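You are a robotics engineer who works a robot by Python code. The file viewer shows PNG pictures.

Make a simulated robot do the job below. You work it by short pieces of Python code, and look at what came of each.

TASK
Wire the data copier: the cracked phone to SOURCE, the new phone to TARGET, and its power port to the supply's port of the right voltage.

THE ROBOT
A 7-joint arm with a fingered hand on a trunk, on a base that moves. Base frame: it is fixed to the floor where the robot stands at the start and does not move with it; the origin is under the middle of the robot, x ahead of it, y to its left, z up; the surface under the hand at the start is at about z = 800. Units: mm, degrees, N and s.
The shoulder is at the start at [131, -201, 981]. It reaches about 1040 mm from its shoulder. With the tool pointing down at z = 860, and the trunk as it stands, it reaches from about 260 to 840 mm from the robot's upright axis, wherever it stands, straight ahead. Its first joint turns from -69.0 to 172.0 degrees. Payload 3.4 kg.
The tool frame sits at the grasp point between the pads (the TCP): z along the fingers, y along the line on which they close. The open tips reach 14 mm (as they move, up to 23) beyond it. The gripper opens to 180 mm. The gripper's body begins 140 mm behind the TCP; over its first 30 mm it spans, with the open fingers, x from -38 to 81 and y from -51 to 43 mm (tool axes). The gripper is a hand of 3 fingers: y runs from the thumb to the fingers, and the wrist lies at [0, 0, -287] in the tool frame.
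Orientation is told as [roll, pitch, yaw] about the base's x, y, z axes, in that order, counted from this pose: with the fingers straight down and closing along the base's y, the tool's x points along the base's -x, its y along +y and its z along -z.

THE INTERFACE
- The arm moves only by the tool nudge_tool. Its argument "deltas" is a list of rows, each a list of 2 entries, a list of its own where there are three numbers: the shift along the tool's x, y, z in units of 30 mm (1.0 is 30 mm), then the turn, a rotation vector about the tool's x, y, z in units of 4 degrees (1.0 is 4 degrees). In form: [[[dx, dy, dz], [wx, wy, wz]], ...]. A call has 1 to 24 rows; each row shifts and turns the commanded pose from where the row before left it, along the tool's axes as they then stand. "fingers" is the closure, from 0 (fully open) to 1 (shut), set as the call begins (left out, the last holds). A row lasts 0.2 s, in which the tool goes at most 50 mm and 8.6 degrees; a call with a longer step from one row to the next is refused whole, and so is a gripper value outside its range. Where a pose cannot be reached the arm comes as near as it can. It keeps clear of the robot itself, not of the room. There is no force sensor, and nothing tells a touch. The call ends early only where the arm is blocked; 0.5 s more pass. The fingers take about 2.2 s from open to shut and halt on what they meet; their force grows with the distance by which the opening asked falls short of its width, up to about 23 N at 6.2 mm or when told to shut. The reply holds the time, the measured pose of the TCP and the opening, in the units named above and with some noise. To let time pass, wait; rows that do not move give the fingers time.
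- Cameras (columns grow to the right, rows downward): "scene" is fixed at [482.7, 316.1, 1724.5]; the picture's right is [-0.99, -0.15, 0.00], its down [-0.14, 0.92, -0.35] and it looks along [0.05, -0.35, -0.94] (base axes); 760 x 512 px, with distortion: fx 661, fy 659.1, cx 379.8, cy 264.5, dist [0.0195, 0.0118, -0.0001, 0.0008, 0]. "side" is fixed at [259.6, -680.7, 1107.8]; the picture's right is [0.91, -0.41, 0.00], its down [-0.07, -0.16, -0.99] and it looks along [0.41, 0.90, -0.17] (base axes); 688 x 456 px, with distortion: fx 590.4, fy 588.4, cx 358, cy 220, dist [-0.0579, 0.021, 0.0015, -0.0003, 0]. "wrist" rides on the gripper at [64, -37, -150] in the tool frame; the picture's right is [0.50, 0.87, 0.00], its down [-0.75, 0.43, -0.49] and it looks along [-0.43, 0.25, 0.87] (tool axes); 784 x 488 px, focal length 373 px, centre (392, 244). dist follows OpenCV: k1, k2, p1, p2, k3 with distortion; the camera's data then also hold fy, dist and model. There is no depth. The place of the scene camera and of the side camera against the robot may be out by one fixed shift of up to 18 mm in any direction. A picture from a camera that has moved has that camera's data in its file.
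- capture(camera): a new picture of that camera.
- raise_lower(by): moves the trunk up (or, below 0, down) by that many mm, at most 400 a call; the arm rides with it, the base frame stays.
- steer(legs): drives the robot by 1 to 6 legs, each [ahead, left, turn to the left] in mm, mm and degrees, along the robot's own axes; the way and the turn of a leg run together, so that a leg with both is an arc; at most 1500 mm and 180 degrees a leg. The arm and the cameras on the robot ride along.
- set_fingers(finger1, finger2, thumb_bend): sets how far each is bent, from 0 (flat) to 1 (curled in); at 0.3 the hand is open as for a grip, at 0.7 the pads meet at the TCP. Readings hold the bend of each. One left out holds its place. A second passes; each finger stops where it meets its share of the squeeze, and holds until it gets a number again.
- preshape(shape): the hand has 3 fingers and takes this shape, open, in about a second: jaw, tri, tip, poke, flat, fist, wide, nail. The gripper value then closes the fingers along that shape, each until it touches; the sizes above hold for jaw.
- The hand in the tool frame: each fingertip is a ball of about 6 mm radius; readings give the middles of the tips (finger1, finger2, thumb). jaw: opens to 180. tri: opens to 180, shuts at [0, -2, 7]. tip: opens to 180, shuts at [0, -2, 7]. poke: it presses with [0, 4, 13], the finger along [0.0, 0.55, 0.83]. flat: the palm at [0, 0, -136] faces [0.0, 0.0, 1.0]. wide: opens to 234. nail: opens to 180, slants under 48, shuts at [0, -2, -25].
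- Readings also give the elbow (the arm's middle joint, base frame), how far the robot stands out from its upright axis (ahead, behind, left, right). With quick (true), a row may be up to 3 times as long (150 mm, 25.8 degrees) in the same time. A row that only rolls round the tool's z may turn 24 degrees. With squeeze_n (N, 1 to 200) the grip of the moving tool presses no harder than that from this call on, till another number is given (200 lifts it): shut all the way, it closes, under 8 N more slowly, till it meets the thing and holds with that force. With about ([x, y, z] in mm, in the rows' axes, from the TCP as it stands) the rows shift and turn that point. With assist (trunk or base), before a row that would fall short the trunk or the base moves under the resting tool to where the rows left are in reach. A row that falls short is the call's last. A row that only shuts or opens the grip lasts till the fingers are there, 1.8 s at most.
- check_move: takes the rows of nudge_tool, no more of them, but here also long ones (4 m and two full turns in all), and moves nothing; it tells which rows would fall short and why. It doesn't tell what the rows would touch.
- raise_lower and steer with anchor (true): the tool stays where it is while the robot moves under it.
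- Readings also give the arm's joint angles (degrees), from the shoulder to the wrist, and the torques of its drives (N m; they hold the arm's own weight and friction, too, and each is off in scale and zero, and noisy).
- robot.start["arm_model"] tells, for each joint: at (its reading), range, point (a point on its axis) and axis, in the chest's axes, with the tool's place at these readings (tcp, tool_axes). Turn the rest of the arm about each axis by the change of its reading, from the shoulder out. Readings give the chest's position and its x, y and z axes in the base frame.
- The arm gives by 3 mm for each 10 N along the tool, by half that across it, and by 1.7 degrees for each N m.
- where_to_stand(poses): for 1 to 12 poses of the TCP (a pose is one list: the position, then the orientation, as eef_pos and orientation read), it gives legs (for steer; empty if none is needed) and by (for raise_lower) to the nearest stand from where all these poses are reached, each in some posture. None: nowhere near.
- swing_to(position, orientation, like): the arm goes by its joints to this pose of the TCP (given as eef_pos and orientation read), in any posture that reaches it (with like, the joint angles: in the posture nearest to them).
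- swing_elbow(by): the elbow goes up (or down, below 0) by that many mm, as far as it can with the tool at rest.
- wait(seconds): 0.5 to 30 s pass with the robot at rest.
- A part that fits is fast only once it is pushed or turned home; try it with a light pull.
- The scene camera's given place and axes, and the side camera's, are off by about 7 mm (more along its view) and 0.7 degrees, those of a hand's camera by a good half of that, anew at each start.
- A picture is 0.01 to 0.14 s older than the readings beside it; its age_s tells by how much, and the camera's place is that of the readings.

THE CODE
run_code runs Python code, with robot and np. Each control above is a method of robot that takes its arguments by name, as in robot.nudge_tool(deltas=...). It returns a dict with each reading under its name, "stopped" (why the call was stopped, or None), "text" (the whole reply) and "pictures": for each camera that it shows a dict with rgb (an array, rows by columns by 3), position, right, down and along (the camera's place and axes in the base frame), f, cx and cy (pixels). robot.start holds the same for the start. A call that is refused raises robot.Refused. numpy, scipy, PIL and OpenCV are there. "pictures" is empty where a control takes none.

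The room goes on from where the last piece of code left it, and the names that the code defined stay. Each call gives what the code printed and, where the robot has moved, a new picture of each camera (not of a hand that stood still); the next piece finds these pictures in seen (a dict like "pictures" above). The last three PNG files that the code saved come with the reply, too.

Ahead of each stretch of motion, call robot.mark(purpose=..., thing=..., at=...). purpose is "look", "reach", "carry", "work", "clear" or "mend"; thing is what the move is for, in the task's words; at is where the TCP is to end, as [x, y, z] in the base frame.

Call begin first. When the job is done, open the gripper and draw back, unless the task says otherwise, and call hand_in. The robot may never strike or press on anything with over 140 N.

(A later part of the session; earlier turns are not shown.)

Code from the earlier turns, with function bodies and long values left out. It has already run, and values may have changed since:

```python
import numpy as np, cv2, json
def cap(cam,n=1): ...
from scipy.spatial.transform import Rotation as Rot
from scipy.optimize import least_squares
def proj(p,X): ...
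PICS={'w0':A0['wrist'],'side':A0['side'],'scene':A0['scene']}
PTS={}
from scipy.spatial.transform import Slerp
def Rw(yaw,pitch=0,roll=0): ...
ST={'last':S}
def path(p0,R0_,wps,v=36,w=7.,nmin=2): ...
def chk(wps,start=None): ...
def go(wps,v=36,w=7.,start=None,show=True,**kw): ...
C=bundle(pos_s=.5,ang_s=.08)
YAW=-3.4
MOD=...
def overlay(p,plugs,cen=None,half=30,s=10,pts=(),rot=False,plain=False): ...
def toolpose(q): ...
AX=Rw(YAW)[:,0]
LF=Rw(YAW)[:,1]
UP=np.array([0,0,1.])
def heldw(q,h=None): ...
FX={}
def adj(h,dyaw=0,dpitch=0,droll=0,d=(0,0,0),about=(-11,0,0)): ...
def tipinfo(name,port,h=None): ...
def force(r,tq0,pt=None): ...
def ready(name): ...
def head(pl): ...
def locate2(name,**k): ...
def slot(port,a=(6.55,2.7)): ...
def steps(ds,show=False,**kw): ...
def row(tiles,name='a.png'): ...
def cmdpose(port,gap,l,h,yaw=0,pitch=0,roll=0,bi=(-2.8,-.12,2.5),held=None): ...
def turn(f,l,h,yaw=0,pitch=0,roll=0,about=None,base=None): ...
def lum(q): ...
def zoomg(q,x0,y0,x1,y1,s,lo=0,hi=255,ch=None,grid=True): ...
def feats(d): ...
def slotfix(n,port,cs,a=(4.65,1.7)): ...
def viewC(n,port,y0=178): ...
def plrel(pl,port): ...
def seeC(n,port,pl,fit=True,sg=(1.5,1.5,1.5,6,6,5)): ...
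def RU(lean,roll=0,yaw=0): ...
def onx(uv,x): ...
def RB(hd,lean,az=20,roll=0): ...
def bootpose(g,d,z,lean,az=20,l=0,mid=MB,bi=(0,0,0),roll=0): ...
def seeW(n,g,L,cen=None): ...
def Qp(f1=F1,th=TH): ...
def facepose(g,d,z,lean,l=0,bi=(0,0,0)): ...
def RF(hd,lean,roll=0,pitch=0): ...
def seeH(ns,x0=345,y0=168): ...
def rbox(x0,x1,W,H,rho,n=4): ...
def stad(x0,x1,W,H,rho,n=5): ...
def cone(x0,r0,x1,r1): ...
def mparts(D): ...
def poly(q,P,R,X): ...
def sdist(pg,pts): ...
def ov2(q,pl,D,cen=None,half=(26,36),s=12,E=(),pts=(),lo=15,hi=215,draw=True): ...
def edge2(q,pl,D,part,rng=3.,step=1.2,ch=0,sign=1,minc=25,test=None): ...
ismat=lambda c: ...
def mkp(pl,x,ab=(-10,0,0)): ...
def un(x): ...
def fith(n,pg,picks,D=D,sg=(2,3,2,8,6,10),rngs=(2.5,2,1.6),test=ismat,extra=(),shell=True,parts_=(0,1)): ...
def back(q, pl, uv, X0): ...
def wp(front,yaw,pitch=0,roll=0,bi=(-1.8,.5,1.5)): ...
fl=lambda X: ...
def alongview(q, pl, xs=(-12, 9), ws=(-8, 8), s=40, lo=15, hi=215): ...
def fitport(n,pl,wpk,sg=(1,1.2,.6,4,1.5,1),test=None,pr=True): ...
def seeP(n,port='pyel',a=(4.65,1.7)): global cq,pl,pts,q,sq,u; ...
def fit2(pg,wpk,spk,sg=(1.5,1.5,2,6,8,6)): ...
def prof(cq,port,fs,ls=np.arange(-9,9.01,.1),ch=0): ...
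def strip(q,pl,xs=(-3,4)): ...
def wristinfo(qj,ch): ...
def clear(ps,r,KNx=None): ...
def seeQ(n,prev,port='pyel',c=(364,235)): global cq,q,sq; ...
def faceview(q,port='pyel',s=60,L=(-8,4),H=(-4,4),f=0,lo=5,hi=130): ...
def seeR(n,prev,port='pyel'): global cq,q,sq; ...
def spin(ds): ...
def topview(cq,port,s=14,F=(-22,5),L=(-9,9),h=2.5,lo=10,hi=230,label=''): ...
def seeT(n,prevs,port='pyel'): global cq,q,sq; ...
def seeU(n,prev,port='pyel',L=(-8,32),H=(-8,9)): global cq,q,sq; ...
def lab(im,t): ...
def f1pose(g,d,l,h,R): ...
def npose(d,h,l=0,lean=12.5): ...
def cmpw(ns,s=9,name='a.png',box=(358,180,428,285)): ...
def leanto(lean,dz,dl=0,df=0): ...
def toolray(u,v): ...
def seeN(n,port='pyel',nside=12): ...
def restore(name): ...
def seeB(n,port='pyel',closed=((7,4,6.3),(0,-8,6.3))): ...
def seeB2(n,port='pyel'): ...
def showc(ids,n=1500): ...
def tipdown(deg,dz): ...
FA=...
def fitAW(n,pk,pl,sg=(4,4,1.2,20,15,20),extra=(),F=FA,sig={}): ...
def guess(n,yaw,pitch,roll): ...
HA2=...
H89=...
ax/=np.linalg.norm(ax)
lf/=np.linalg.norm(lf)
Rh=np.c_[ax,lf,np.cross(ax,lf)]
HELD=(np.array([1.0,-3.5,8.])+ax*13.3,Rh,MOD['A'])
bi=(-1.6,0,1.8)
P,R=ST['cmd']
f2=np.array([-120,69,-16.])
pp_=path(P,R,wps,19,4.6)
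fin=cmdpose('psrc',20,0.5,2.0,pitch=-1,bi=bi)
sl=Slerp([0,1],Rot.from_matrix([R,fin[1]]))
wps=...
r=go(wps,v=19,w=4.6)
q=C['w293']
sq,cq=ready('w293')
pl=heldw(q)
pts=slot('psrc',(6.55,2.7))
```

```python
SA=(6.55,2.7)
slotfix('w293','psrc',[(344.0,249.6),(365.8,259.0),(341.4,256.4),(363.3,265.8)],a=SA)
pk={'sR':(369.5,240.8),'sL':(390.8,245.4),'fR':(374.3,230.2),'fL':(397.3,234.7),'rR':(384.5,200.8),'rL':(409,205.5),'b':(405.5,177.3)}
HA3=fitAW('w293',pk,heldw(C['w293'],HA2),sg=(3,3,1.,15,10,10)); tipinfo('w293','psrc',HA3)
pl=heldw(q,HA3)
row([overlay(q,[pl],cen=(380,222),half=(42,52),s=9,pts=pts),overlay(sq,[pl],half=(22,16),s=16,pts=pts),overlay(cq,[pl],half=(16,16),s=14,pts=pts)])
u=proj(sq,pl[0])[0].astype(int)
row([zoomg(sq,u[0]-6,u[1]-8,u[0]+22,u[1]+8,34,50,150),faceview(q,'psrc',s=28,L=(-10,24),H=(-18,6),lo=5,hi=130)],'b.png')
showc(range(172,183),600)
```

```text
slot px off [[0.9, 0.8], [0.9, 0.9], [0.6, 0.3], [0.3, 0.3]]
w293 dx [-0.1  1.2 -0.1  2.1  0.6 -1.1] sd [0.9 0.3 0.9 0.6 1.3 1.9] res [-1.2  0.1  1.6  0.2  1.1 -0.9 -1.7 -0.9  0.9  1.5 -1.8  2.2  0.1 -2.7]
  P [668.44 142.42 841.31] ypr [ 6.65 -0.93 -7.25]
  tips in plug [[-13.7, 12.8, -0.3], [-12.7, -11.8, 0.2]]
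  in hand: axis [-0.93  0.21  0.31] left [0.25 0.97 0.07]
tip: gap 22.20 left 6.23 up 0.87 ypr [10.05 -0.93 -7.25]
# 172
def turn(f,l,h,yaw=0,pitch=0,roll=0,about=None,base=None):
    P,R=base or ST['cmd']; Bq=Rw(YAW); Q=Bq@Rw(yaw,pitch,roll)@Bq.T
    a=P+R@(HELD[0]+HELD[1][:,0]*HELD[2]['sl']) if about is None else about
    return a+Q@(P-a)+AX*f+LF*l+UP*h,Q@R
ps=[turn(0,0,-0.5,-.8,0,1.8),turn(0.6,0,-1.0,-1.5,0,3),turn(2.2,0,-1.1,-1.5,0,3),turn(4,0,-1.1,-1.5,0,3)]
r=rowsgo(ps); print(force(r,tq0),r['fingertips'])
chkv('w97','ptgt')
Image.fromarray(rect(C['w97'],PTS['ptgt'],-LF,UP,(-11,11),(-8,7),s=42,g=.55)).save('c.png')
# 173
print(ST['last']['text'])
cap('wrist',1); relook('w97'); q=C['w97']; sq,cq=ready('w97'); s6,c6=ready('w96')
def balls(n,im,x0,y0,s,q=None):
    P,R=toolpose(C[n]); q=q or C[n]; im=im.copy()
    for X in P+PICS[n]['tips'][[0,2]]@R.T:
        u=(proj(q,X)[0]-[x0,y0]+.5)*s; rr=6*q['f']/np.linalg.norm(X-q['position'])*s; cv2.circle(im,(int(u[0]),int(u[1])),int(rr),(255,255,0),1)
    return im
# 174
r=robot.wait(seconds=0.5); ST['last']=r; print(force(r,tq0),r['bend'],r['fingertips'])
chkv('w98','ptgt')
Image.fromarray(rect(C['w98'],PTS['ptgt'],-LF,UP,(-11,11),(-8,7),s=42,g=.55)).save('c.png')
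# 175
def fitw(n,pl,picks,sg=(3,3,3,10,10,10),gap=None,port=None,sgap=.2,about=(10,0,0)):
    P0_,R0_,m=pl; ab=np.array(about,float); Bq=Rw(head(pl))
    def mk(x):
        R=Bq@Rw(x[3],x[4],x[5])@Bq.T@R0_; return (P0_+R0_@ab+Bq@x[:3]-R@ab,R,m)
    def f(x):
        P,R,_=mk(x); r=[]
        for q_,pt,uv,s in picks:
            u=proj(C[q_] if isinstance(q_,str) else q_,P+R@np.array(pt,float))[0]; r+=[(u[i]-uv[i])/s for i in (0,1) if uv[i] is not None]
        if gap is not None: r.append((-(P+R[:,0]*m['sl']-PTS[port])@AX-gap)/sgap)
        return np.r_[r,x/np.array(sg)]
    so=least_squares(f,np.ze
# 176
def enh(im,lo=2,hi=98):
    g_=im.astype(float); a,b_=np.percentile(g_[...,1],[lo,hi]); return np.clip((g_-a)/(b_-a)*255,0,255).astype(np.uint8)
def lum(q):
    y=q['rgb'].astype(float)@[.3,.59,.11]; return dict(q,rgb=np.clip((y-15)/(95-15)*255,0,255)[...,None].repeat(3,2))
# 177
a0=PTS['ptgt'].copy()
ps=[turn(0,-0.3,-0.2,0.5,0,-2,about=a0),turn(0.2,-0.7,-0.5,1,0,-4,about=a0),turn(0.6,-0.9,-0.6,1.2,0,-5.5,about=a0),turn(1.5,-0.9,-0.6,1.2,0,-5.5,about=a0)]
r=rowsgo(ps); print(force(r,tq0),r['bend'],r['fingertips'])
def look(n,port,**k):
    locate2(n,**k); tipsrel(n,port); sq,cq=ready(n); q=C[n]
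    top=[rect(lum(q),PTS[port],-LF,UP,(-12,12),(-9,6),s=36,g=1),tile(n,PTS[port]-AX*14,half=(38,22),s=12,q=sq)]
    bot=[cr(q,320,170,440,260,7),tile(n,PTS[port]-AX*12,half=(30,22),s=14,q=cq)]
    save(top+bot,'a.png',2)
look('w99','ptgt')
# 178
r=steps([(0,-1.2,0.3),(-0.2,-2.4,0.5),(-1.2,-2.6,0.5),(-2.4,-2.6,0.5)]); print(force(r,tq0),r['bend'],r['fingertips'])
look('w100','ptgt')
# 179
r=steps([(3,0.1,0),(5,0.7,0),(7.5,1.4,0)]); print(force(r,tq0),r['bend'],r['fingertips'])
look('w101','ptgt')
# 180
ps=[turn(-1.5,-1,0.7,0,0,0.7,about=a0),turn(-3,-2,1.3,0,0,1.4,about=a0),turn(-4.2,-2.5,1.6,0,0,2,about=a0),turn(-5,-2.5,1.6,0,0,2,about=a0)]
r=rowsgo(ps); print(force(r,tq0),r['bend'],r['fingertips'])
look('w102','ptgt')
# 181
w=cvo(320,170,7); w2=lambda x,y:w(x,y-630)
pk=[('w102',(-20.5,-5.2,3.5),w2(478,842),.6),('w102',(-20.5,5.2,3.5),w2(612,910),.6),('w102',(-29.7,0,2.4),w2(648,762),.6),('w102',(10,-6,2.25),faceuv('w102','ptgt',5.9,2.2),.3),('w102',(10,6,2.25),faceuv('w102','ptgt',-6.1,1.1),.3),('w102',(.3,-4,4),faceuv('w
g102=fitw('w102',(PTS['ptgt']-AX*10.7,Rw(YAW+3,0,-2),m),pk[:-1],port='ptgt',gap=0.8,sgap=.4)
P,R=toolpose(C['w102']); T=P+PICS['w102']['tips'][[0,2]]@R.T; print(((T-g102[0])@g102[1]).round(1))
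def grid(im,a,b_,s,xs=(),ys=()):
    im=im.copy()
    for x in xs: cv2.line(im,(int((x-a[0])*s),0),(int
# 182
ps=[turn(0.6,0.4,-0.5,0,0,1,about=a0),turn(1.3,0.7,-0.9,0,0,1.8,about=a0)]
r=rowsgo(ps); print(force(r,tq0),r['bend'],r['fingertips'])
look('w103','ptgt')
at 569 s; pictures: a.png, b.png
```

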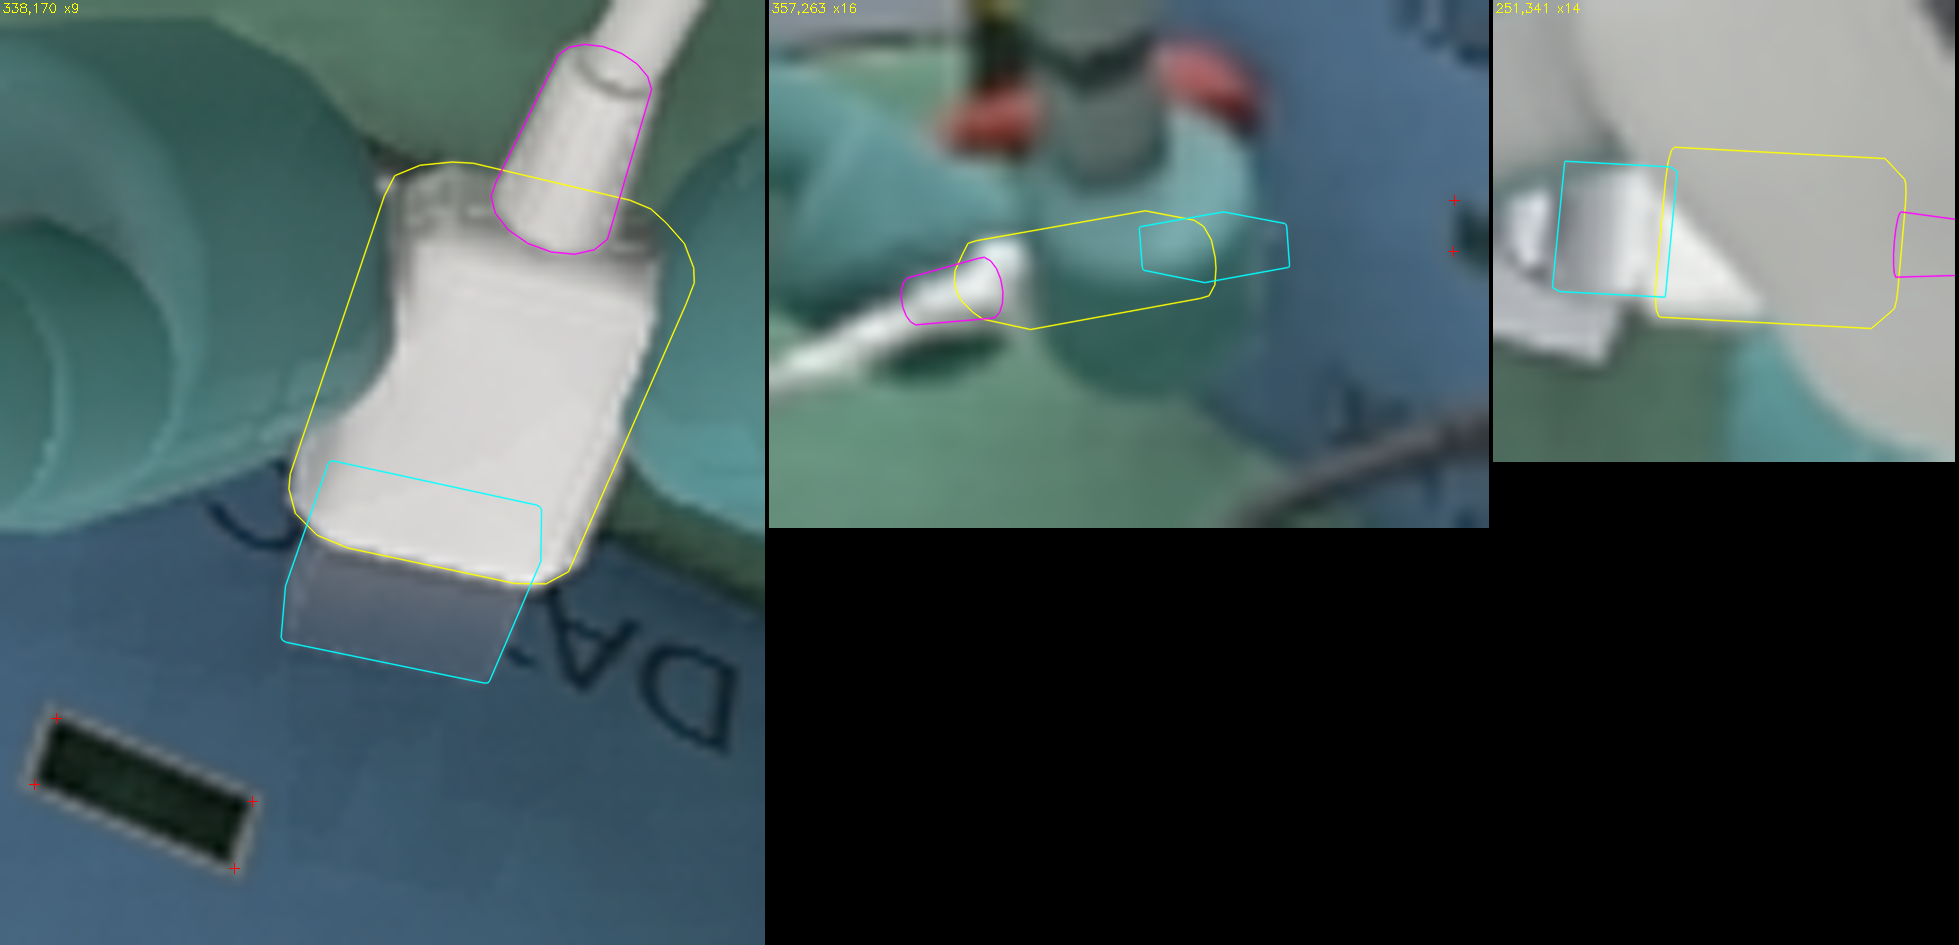

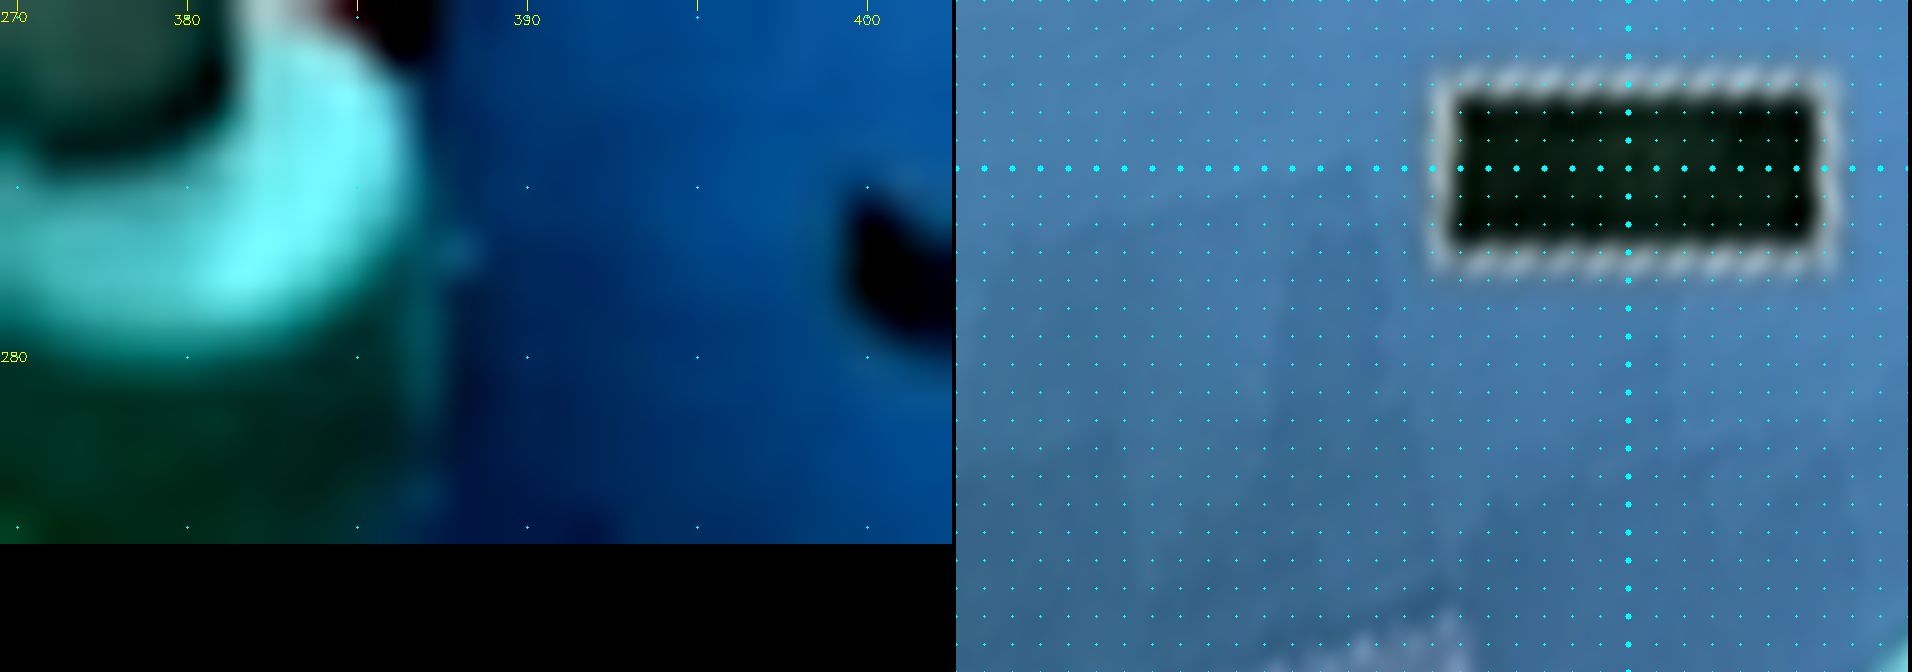

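```python
HELD=HA3
robot.mark(purpose='carry',thing='big plug of the white cable to SOURCE',at=[677,138,849])
w1=turn(7,-5.0,-0.3,yaw=-9,pitch=0.7,roll=5.8); w2=turn(17.6,-6.2,-0.7,yaw=-11,pitch=0.9,roll=7.0)
r=go([w1,w2],v=5,w=3.2); tq0=np.array(r['joint torques'])
def seeA(n,port='psrc'):
    locate2(n); q=C[n]; FX[n,'side']=cap('side',12); sq,cq=ready(n); tipinfo(n,port); pl=heldw(q); pts=slot(port,SA)
    row([zoomg(q,352,168,420,262,11,10,240),zoomg(lum(q),358,222,404,262,22,0,255)])
    u=proj(sq,PTS[port])[0].astype(int)
    row([overlay(sq,[pl],cen=u-[10,0],half=(18,11),s=18,pts=pts),faceview(lum(q),port,s=42,L=(-9,10),H=(-8,5),lo=0,hi=255),topview(cq,port,s=14,F=(-40,5),L=(-13,13))],'b.png')
    print('slot',proj(q,pts).round(1).tolist())
    return q,sq,cq
q,sq,cq=seeA('w294')
```

```text
rows 8 err [-1.47  0.2   1.71] [0.18 0.03 0.06]
{'stopped': None, 'clock': 571.4, 'eef_pos': [673.0, 138.9, 849.3], 'orientation': [8.3, -17.6, -19.3], 'bend': [0.67, 0.07, 0.67], 'fingertips': [[7.1, 10.8, 9.0], [-112.6, 65.0, -10.4], [0.0, -12.7, 7.1]], 'joint angles': [141.0, 25.6, -117.4, 57.0, -68.9, 72.8, 135.0], 'joint torques': [26.49, -2.47, 7.83, -5.22, 0.59, -0.16, -0.04], 'elbow': [266.7, -58.0, 1110.3]}
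w294 [('psrc', 0.97, [-2.5, 1.2]), ('c12', 0.98, [0.2, 1.1]), ('cCE', 0.98, [-0.1, 1.2]), ('cET', 0.96, [-0.5, 1.3]), ('cAR', 0.94, [-0.7, 1.3])]
cost 46.4 n 5
w294 tool [672.36 139.2  848.98] minus cmd [-2.1   0.5   1.39] [0.17 0.08 0.02]
tip: gap 5.60 left 0.98 up 0.06 ypr [-1.1  -1.13 -0.49]
slot [[364.2, 239.9], [363.3, 247.9], [388.7, 244.8], [388.3, 252.8]]
at 571 s; pictures: scene, wrist, side, a.png, b.png
```

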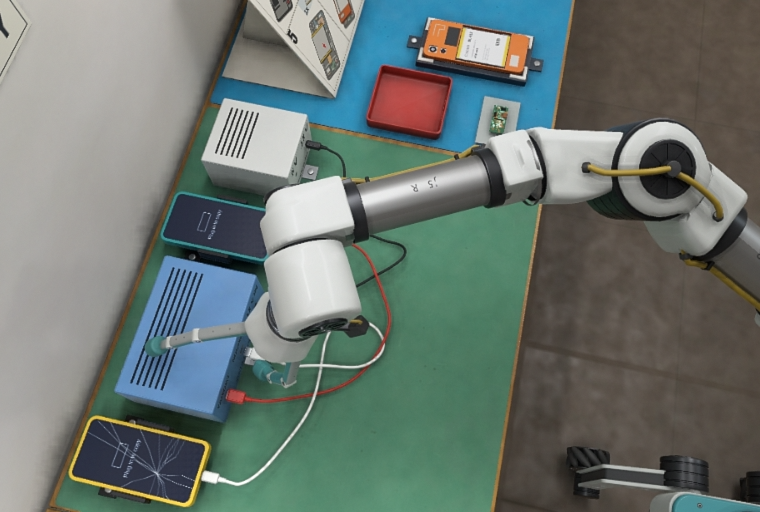

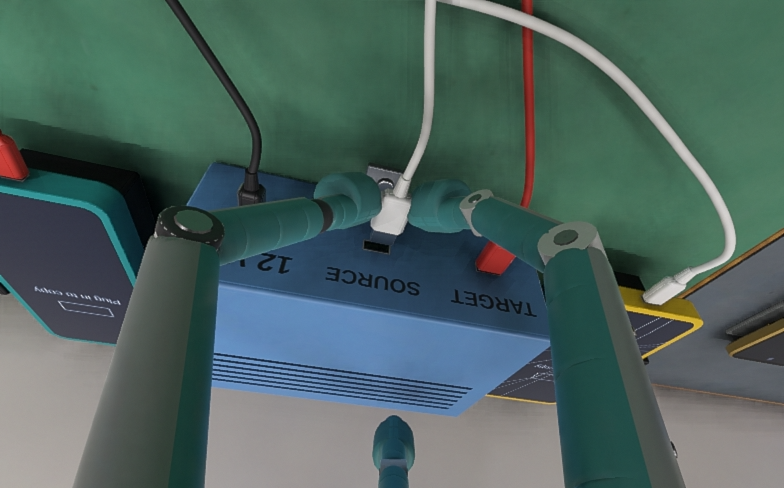

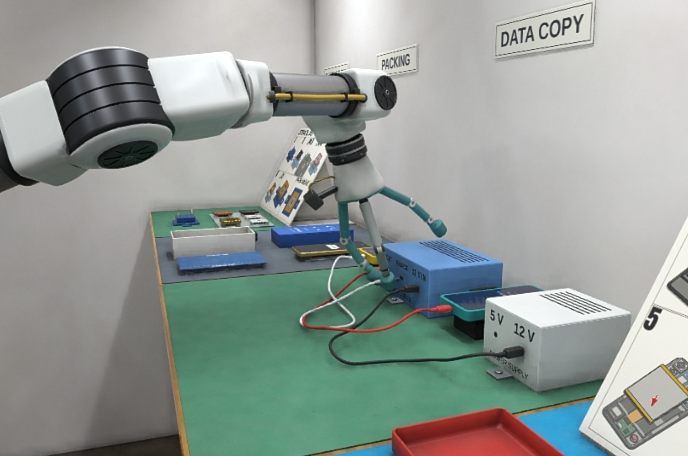

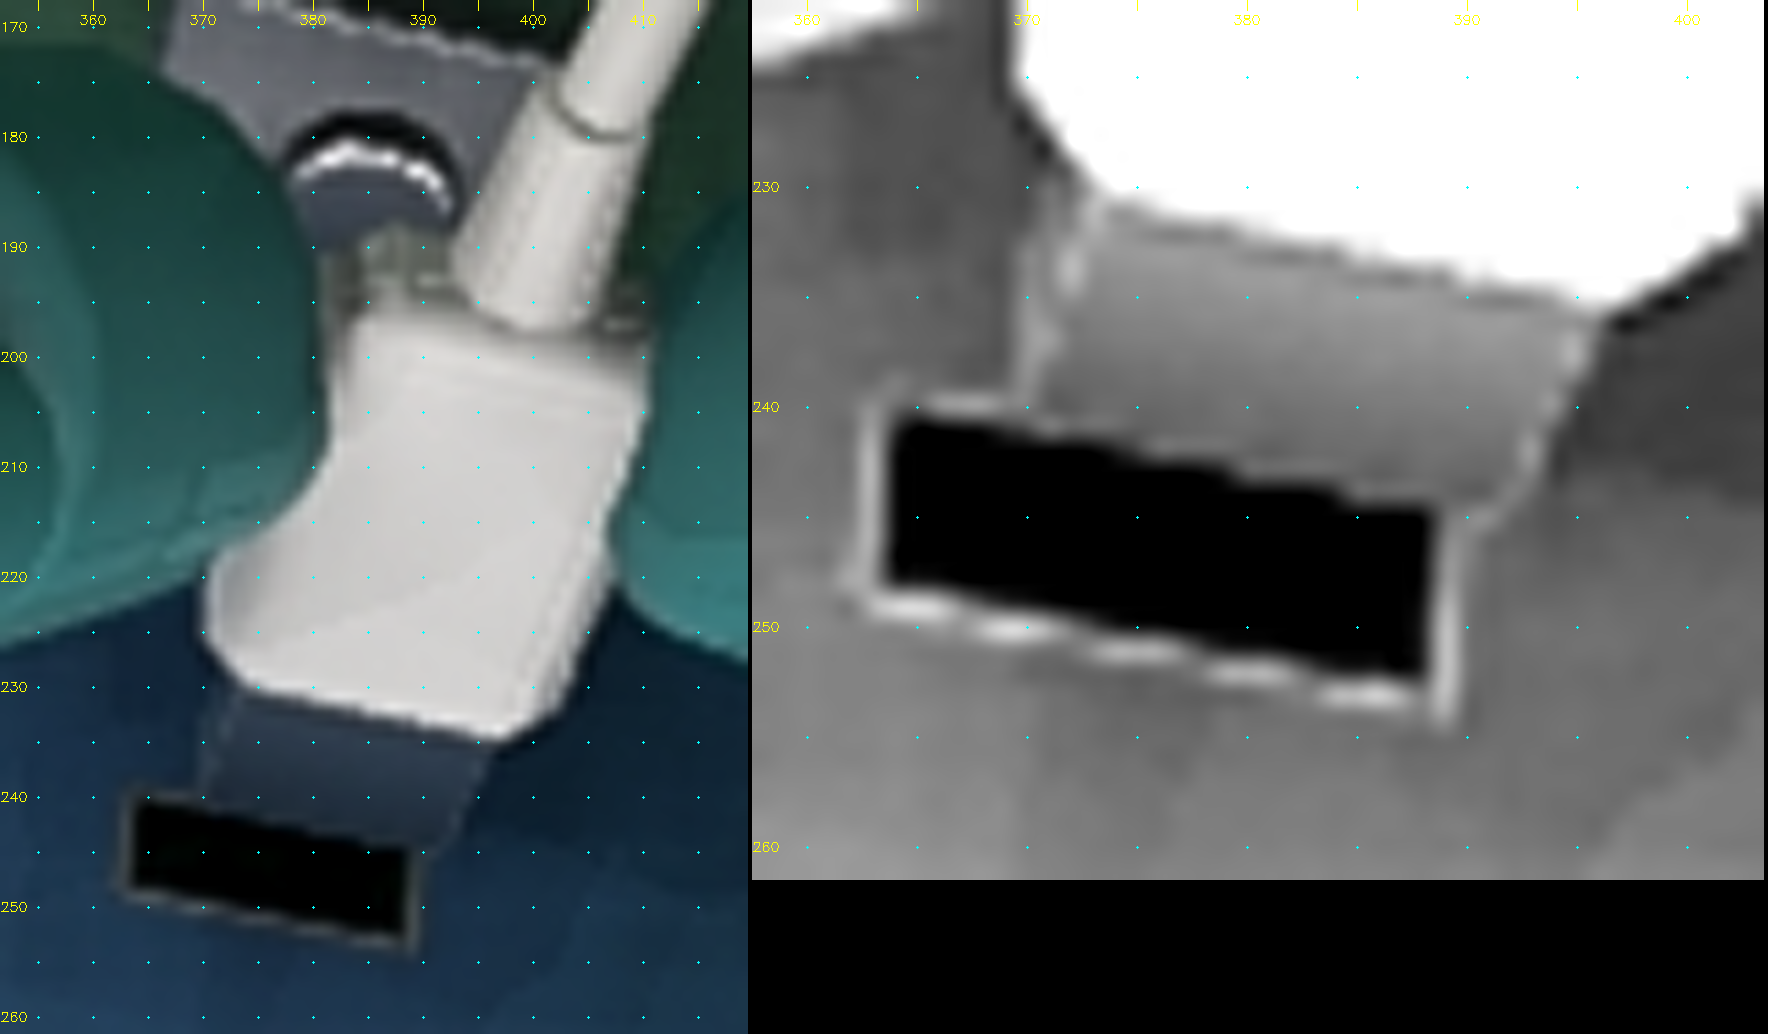

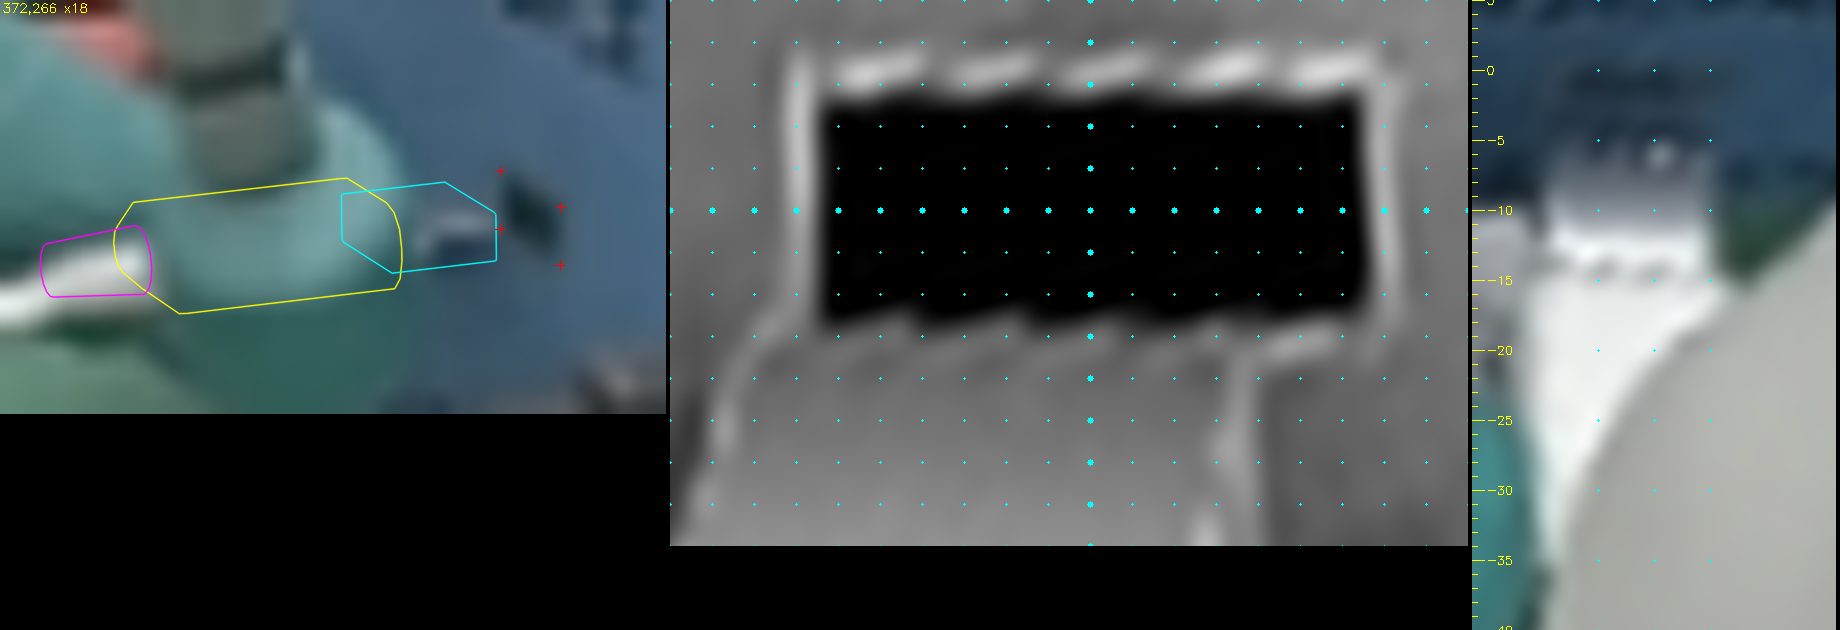

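```python
d=(PTS['psrc']-q['position'])@Rw(YAW); print('ray',d/d[0])
r=steps([(1.0,-0.7,0.3),(2.6,-1.0,0.4),(3.9,-1.0,0.4)]); print(force(r,tq0),r['fingertips'])
q,sq,cq=seeA('w295')
```

```text
ray [ 1.    0.17 -0.87]
[ 0.46  0.14 -0.04] [[7.7, 10.8, 10.2], [-112.6, 65.0, -10.4], [0.0, -12.7, 7.1]]
w295 [('c12', 0.87, [0.3, 0.1]), ('cCE', 0.98, [0.1, 0.2]), ('cET', 0.96, [0.1, 0.4]), ('cAR', 0.94, [-0.0, 0.5])]
cost 1.1 n 4
w295 tool [675.48 136.84 849.8 ] minus cmd [-2.82 -0.63  1.81] [ 0.15  0.08 -0.01]
tip: gap 2.35 left -1.20 up 0.88 ypr [-1.13 -1.14 -0.51]
slot [[369.8, 235.5], [369.0, 243.5], [394.4, 240.5], [394.1, 248.4]]
at 572 s; pictures: scene, wrist, side, a.png, b.png
```

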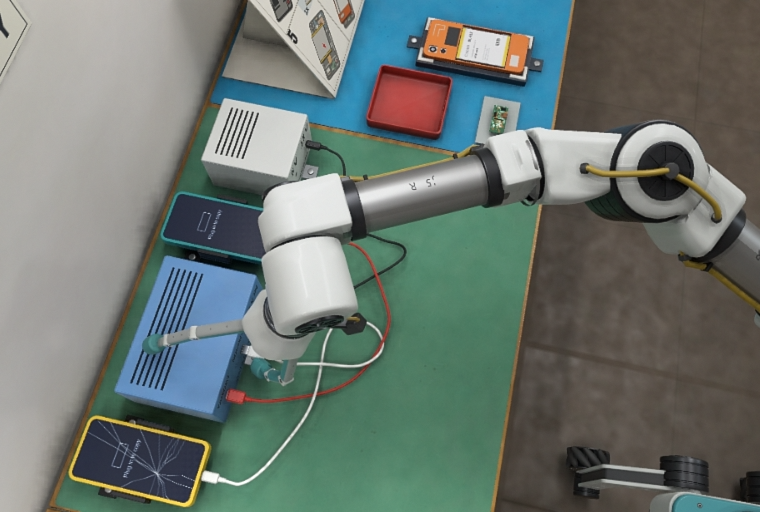

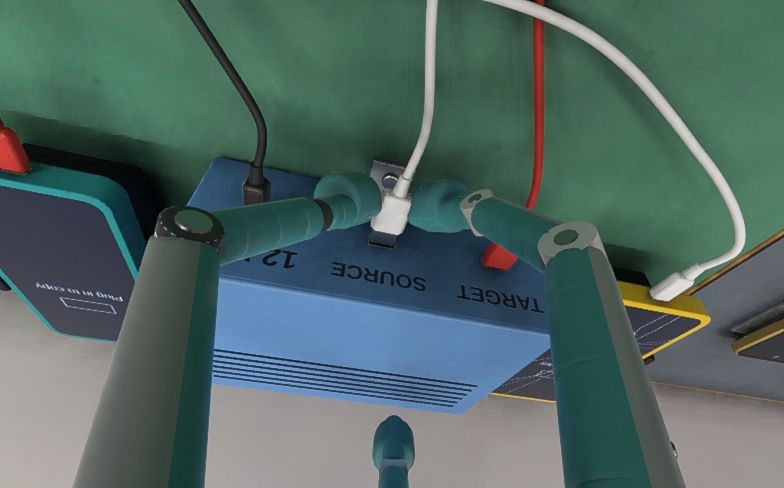

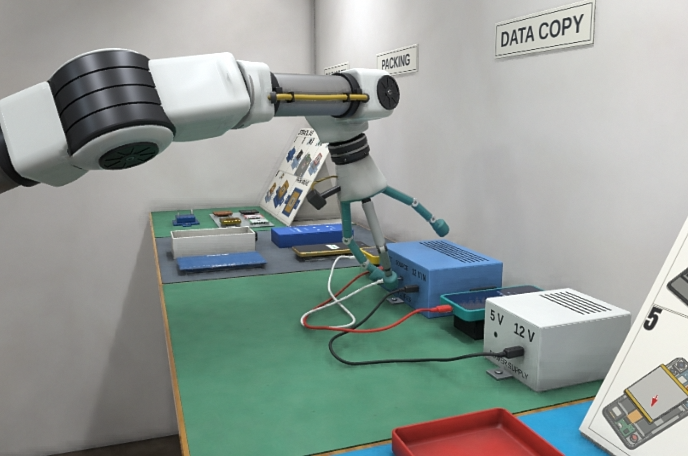

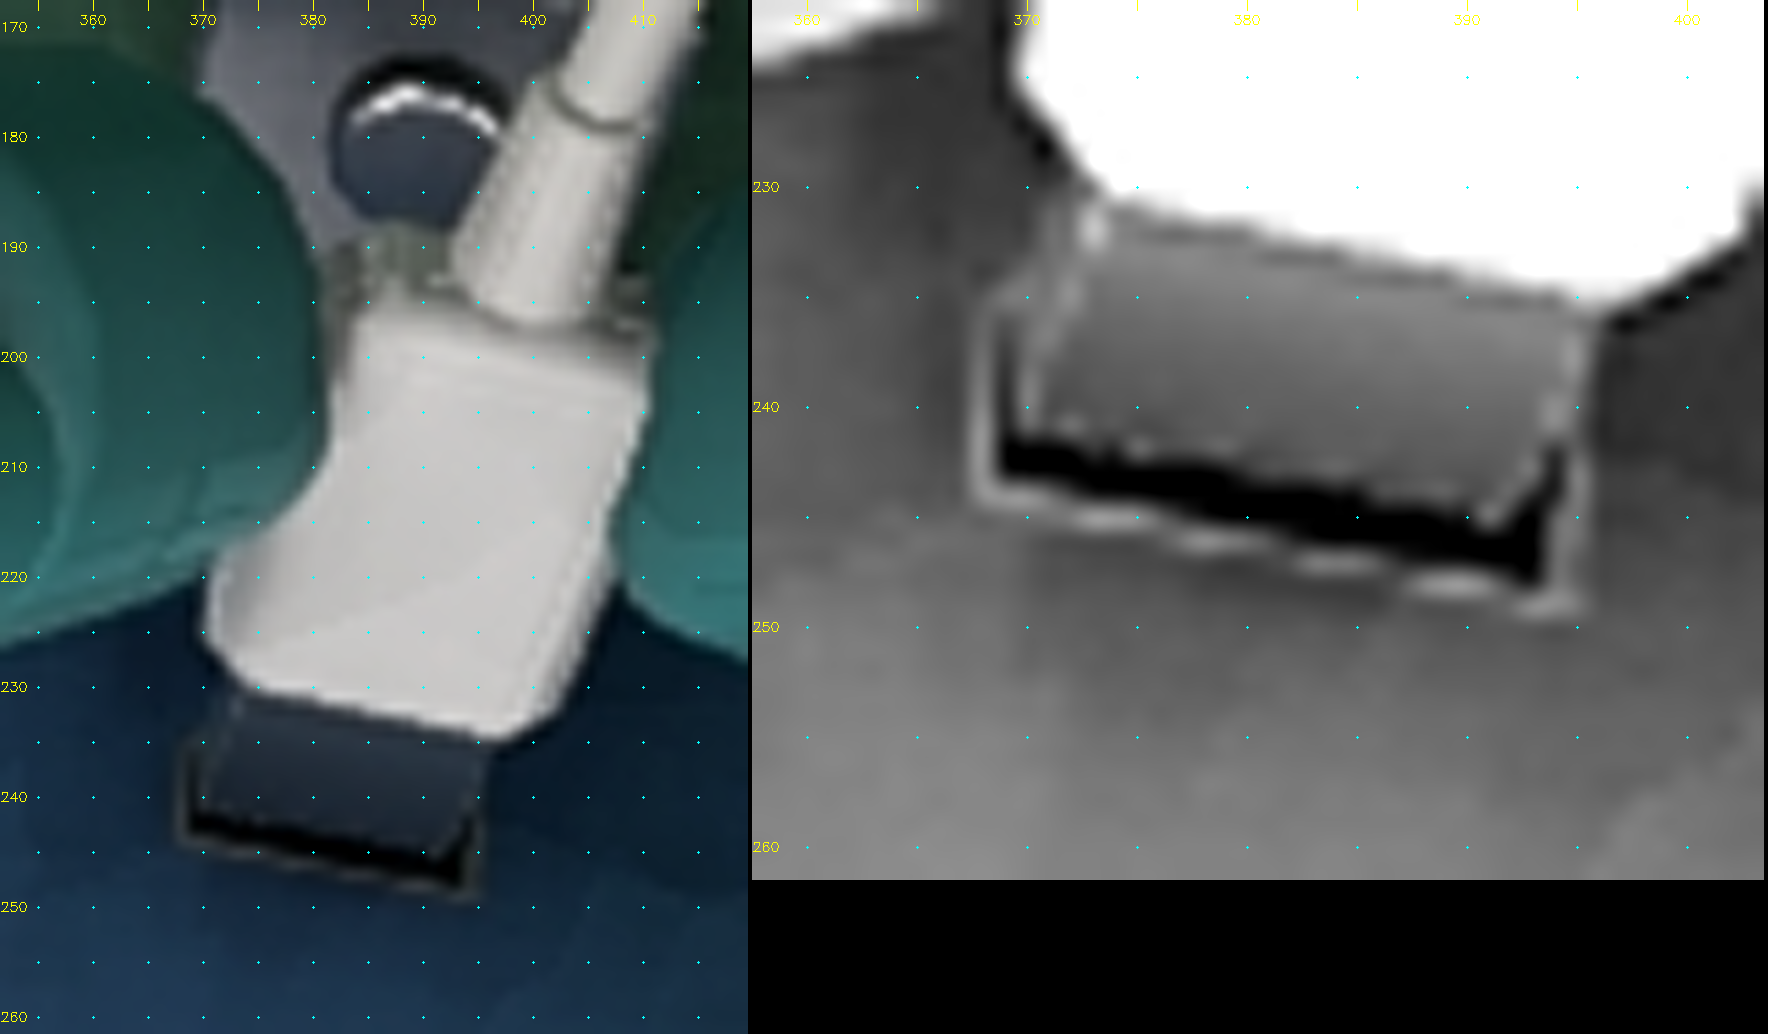

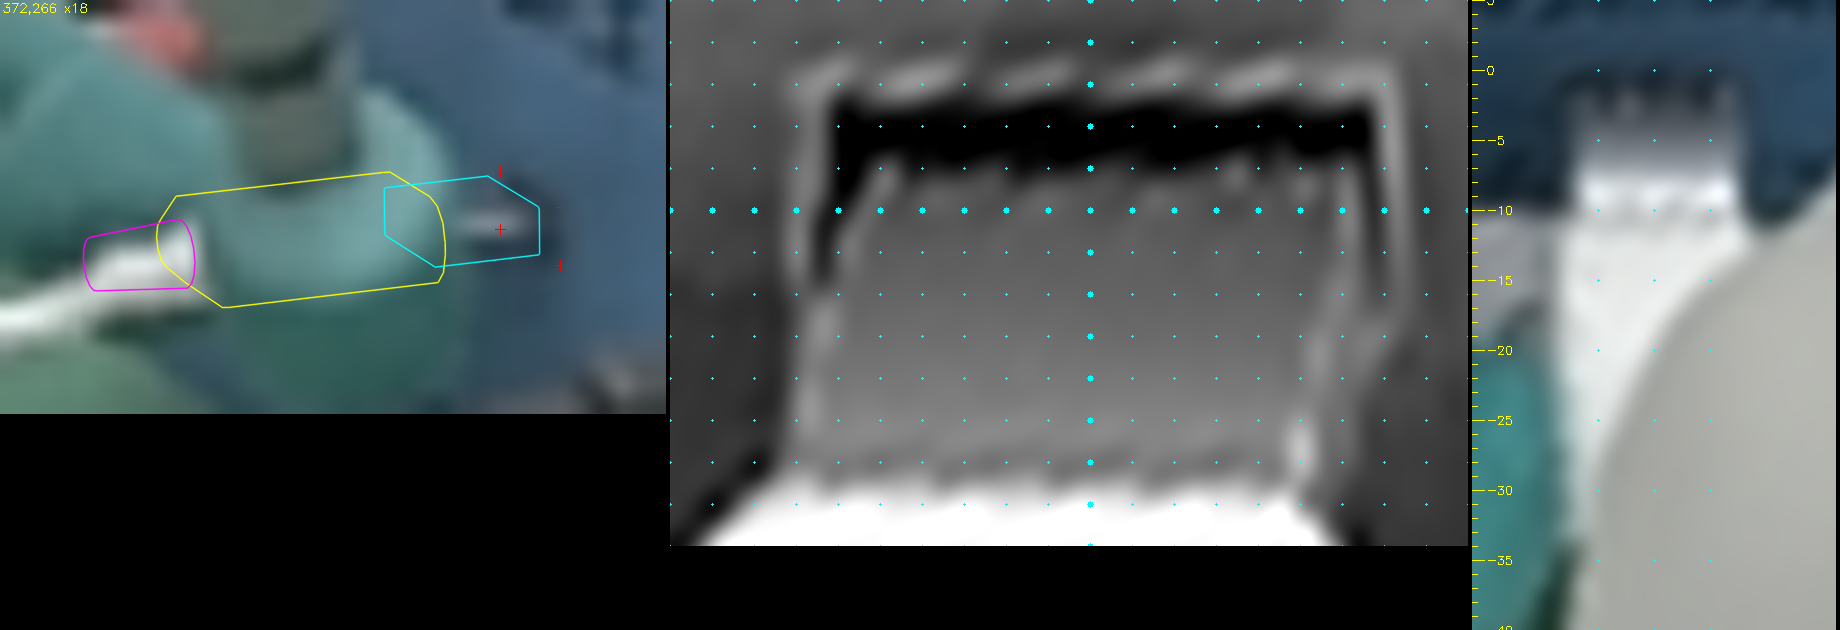

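```python
robot.mark(purpose='work',thing='big plug of the white cable into SOURCE',at=(ST['cmd'][0]+AX*8).round(0).tolist())
r=steps([(0.8,0.2,0),(1.7,0.25,-0.05),(2.6,0.25,-0.1)]); print(force(r,tq0),r['fingertips'])
q,sq,cq=seeA('w296')
```

```text
[ 2.88  0.66 -0.  ] [[7.6, 9.3, 10.2], [-112.6, 65.0, -10.4], [0.0, -12.7, 7.1]]
w296 [('cCE', 0.98, [0.0, 0.5]), ('cET', 0.97, [-0.3, 0.6]), ('cAR', 0.94, [-0.6, 0.6])]
cost 0.9 n 3
w296 tool [678.06 137.34 849.3 ] minus cmd [-2.85 -0.22  1.41] [ 0.07  0.13 -0.04]
tip: gap -0.19 left -0.57 up 0.37 ypr [-1.16 -1.09 -0.59]
slot [[369.5, 232.8], [368.7, 240.7], [394.5, 237.9], [394.2, 245.8]]
at 573 s; pictures: scene, wrist, side, a.png, b.png
```

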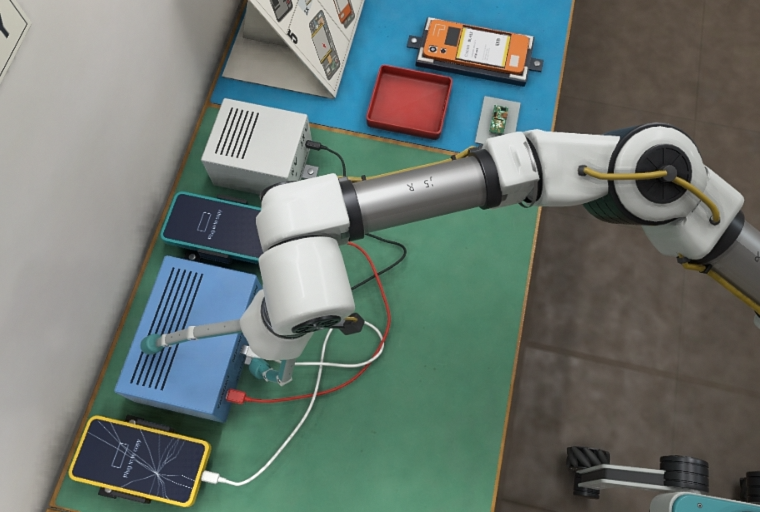

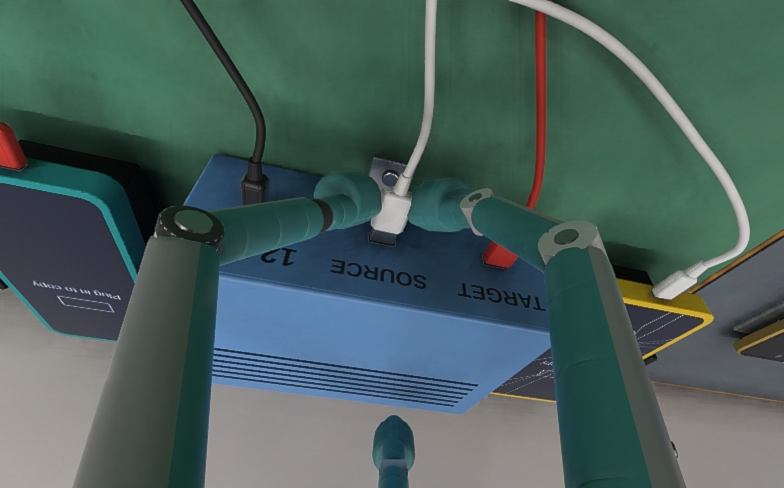

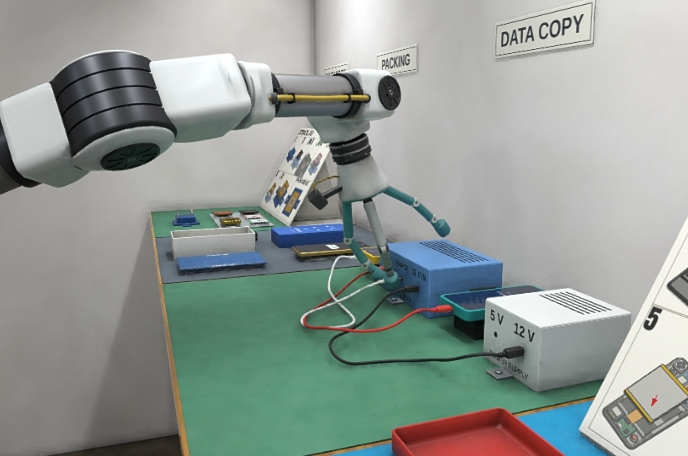

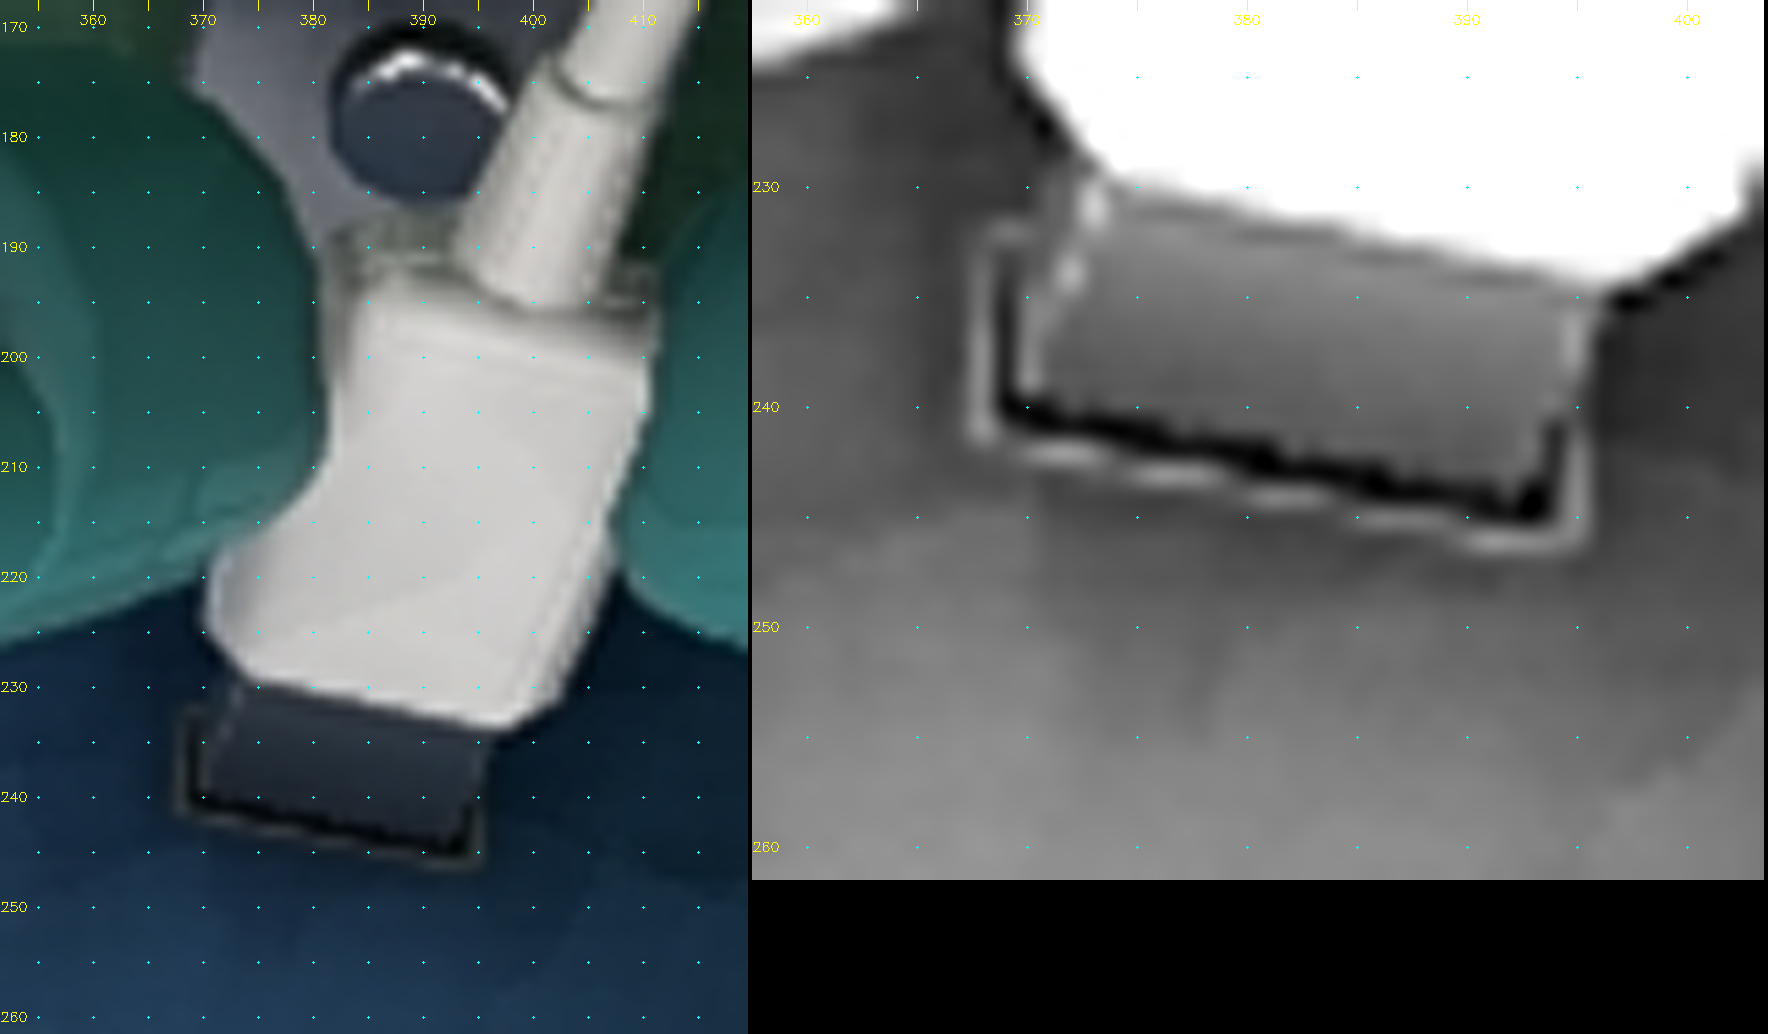

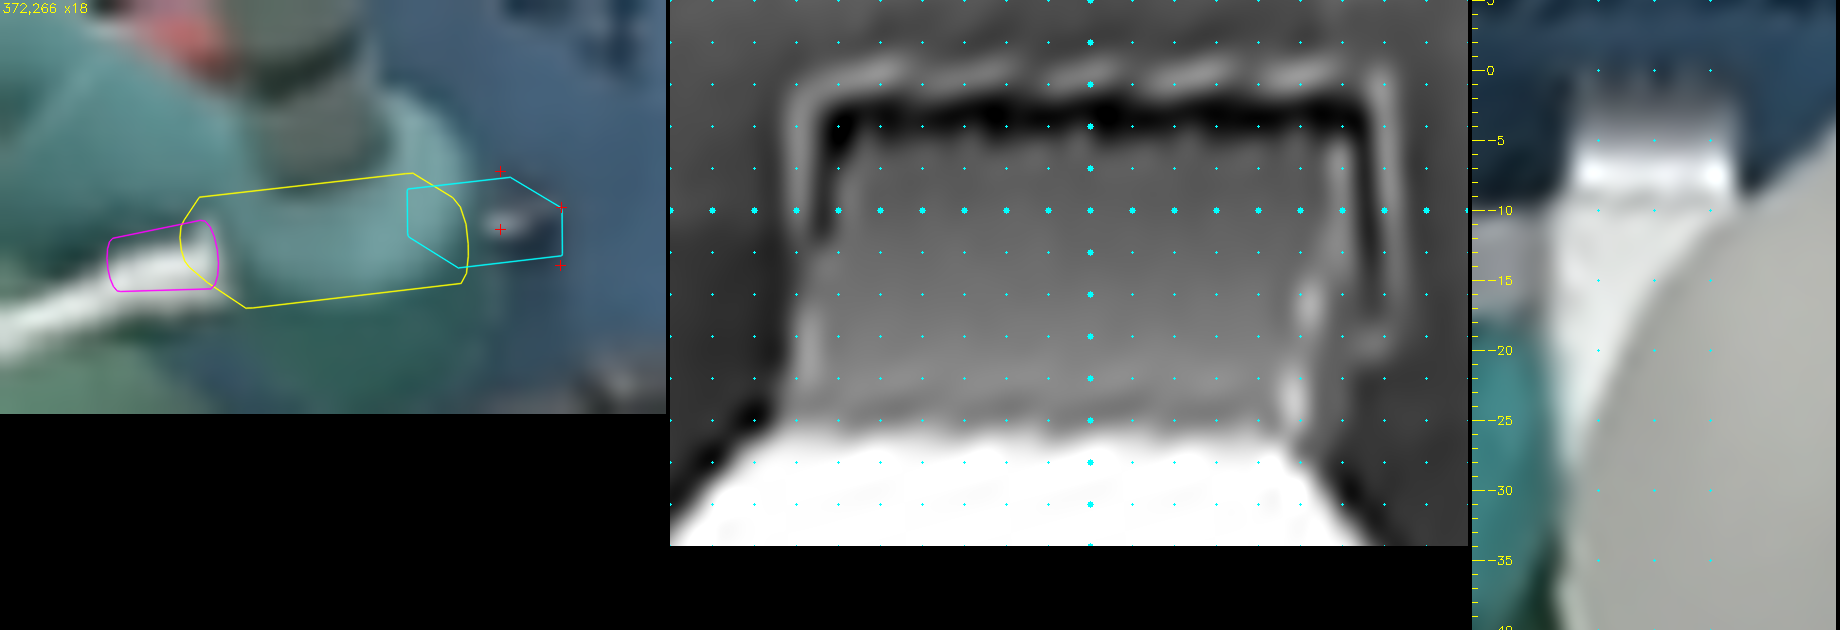

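```python
r=steps([(1.3,0.1,0.1),(2.9,0.25,0.2),(4.4,0.4,0.25)]); print(force(r,tq0),r['fingertips'])
q,sq,cq=seeA('w297')
```

```text
[ 6.19  0.76 -0.44] [[10.1, 8.7, 10.4], [-112.6, 65.0, -10.4], [0.6, -12.8, 7.3]]
w297 [('cCE', 0.97, [-0.9, 0.3]), ('cET', 0.96, [-1.3, 0.5]), ('cAR', 0.93, [-1.6, 0.6])]
cost 2.3 n 3
w297 tool [682.57 136.7  850.98] minus cmd [-2.76 -1.01  2.84] [0.15 0.3  0.01]
tip: gap -4.71 left -0.92 up 1.98 ypr [-1.11 -0.92 -0.53]
slot [[372.3, 224.7], [371.6, 232.6], [397.6, 229.9], [397.3, 237.8]]
at 574 s; pictures: scene, wrist, side, a.png, b.png
```

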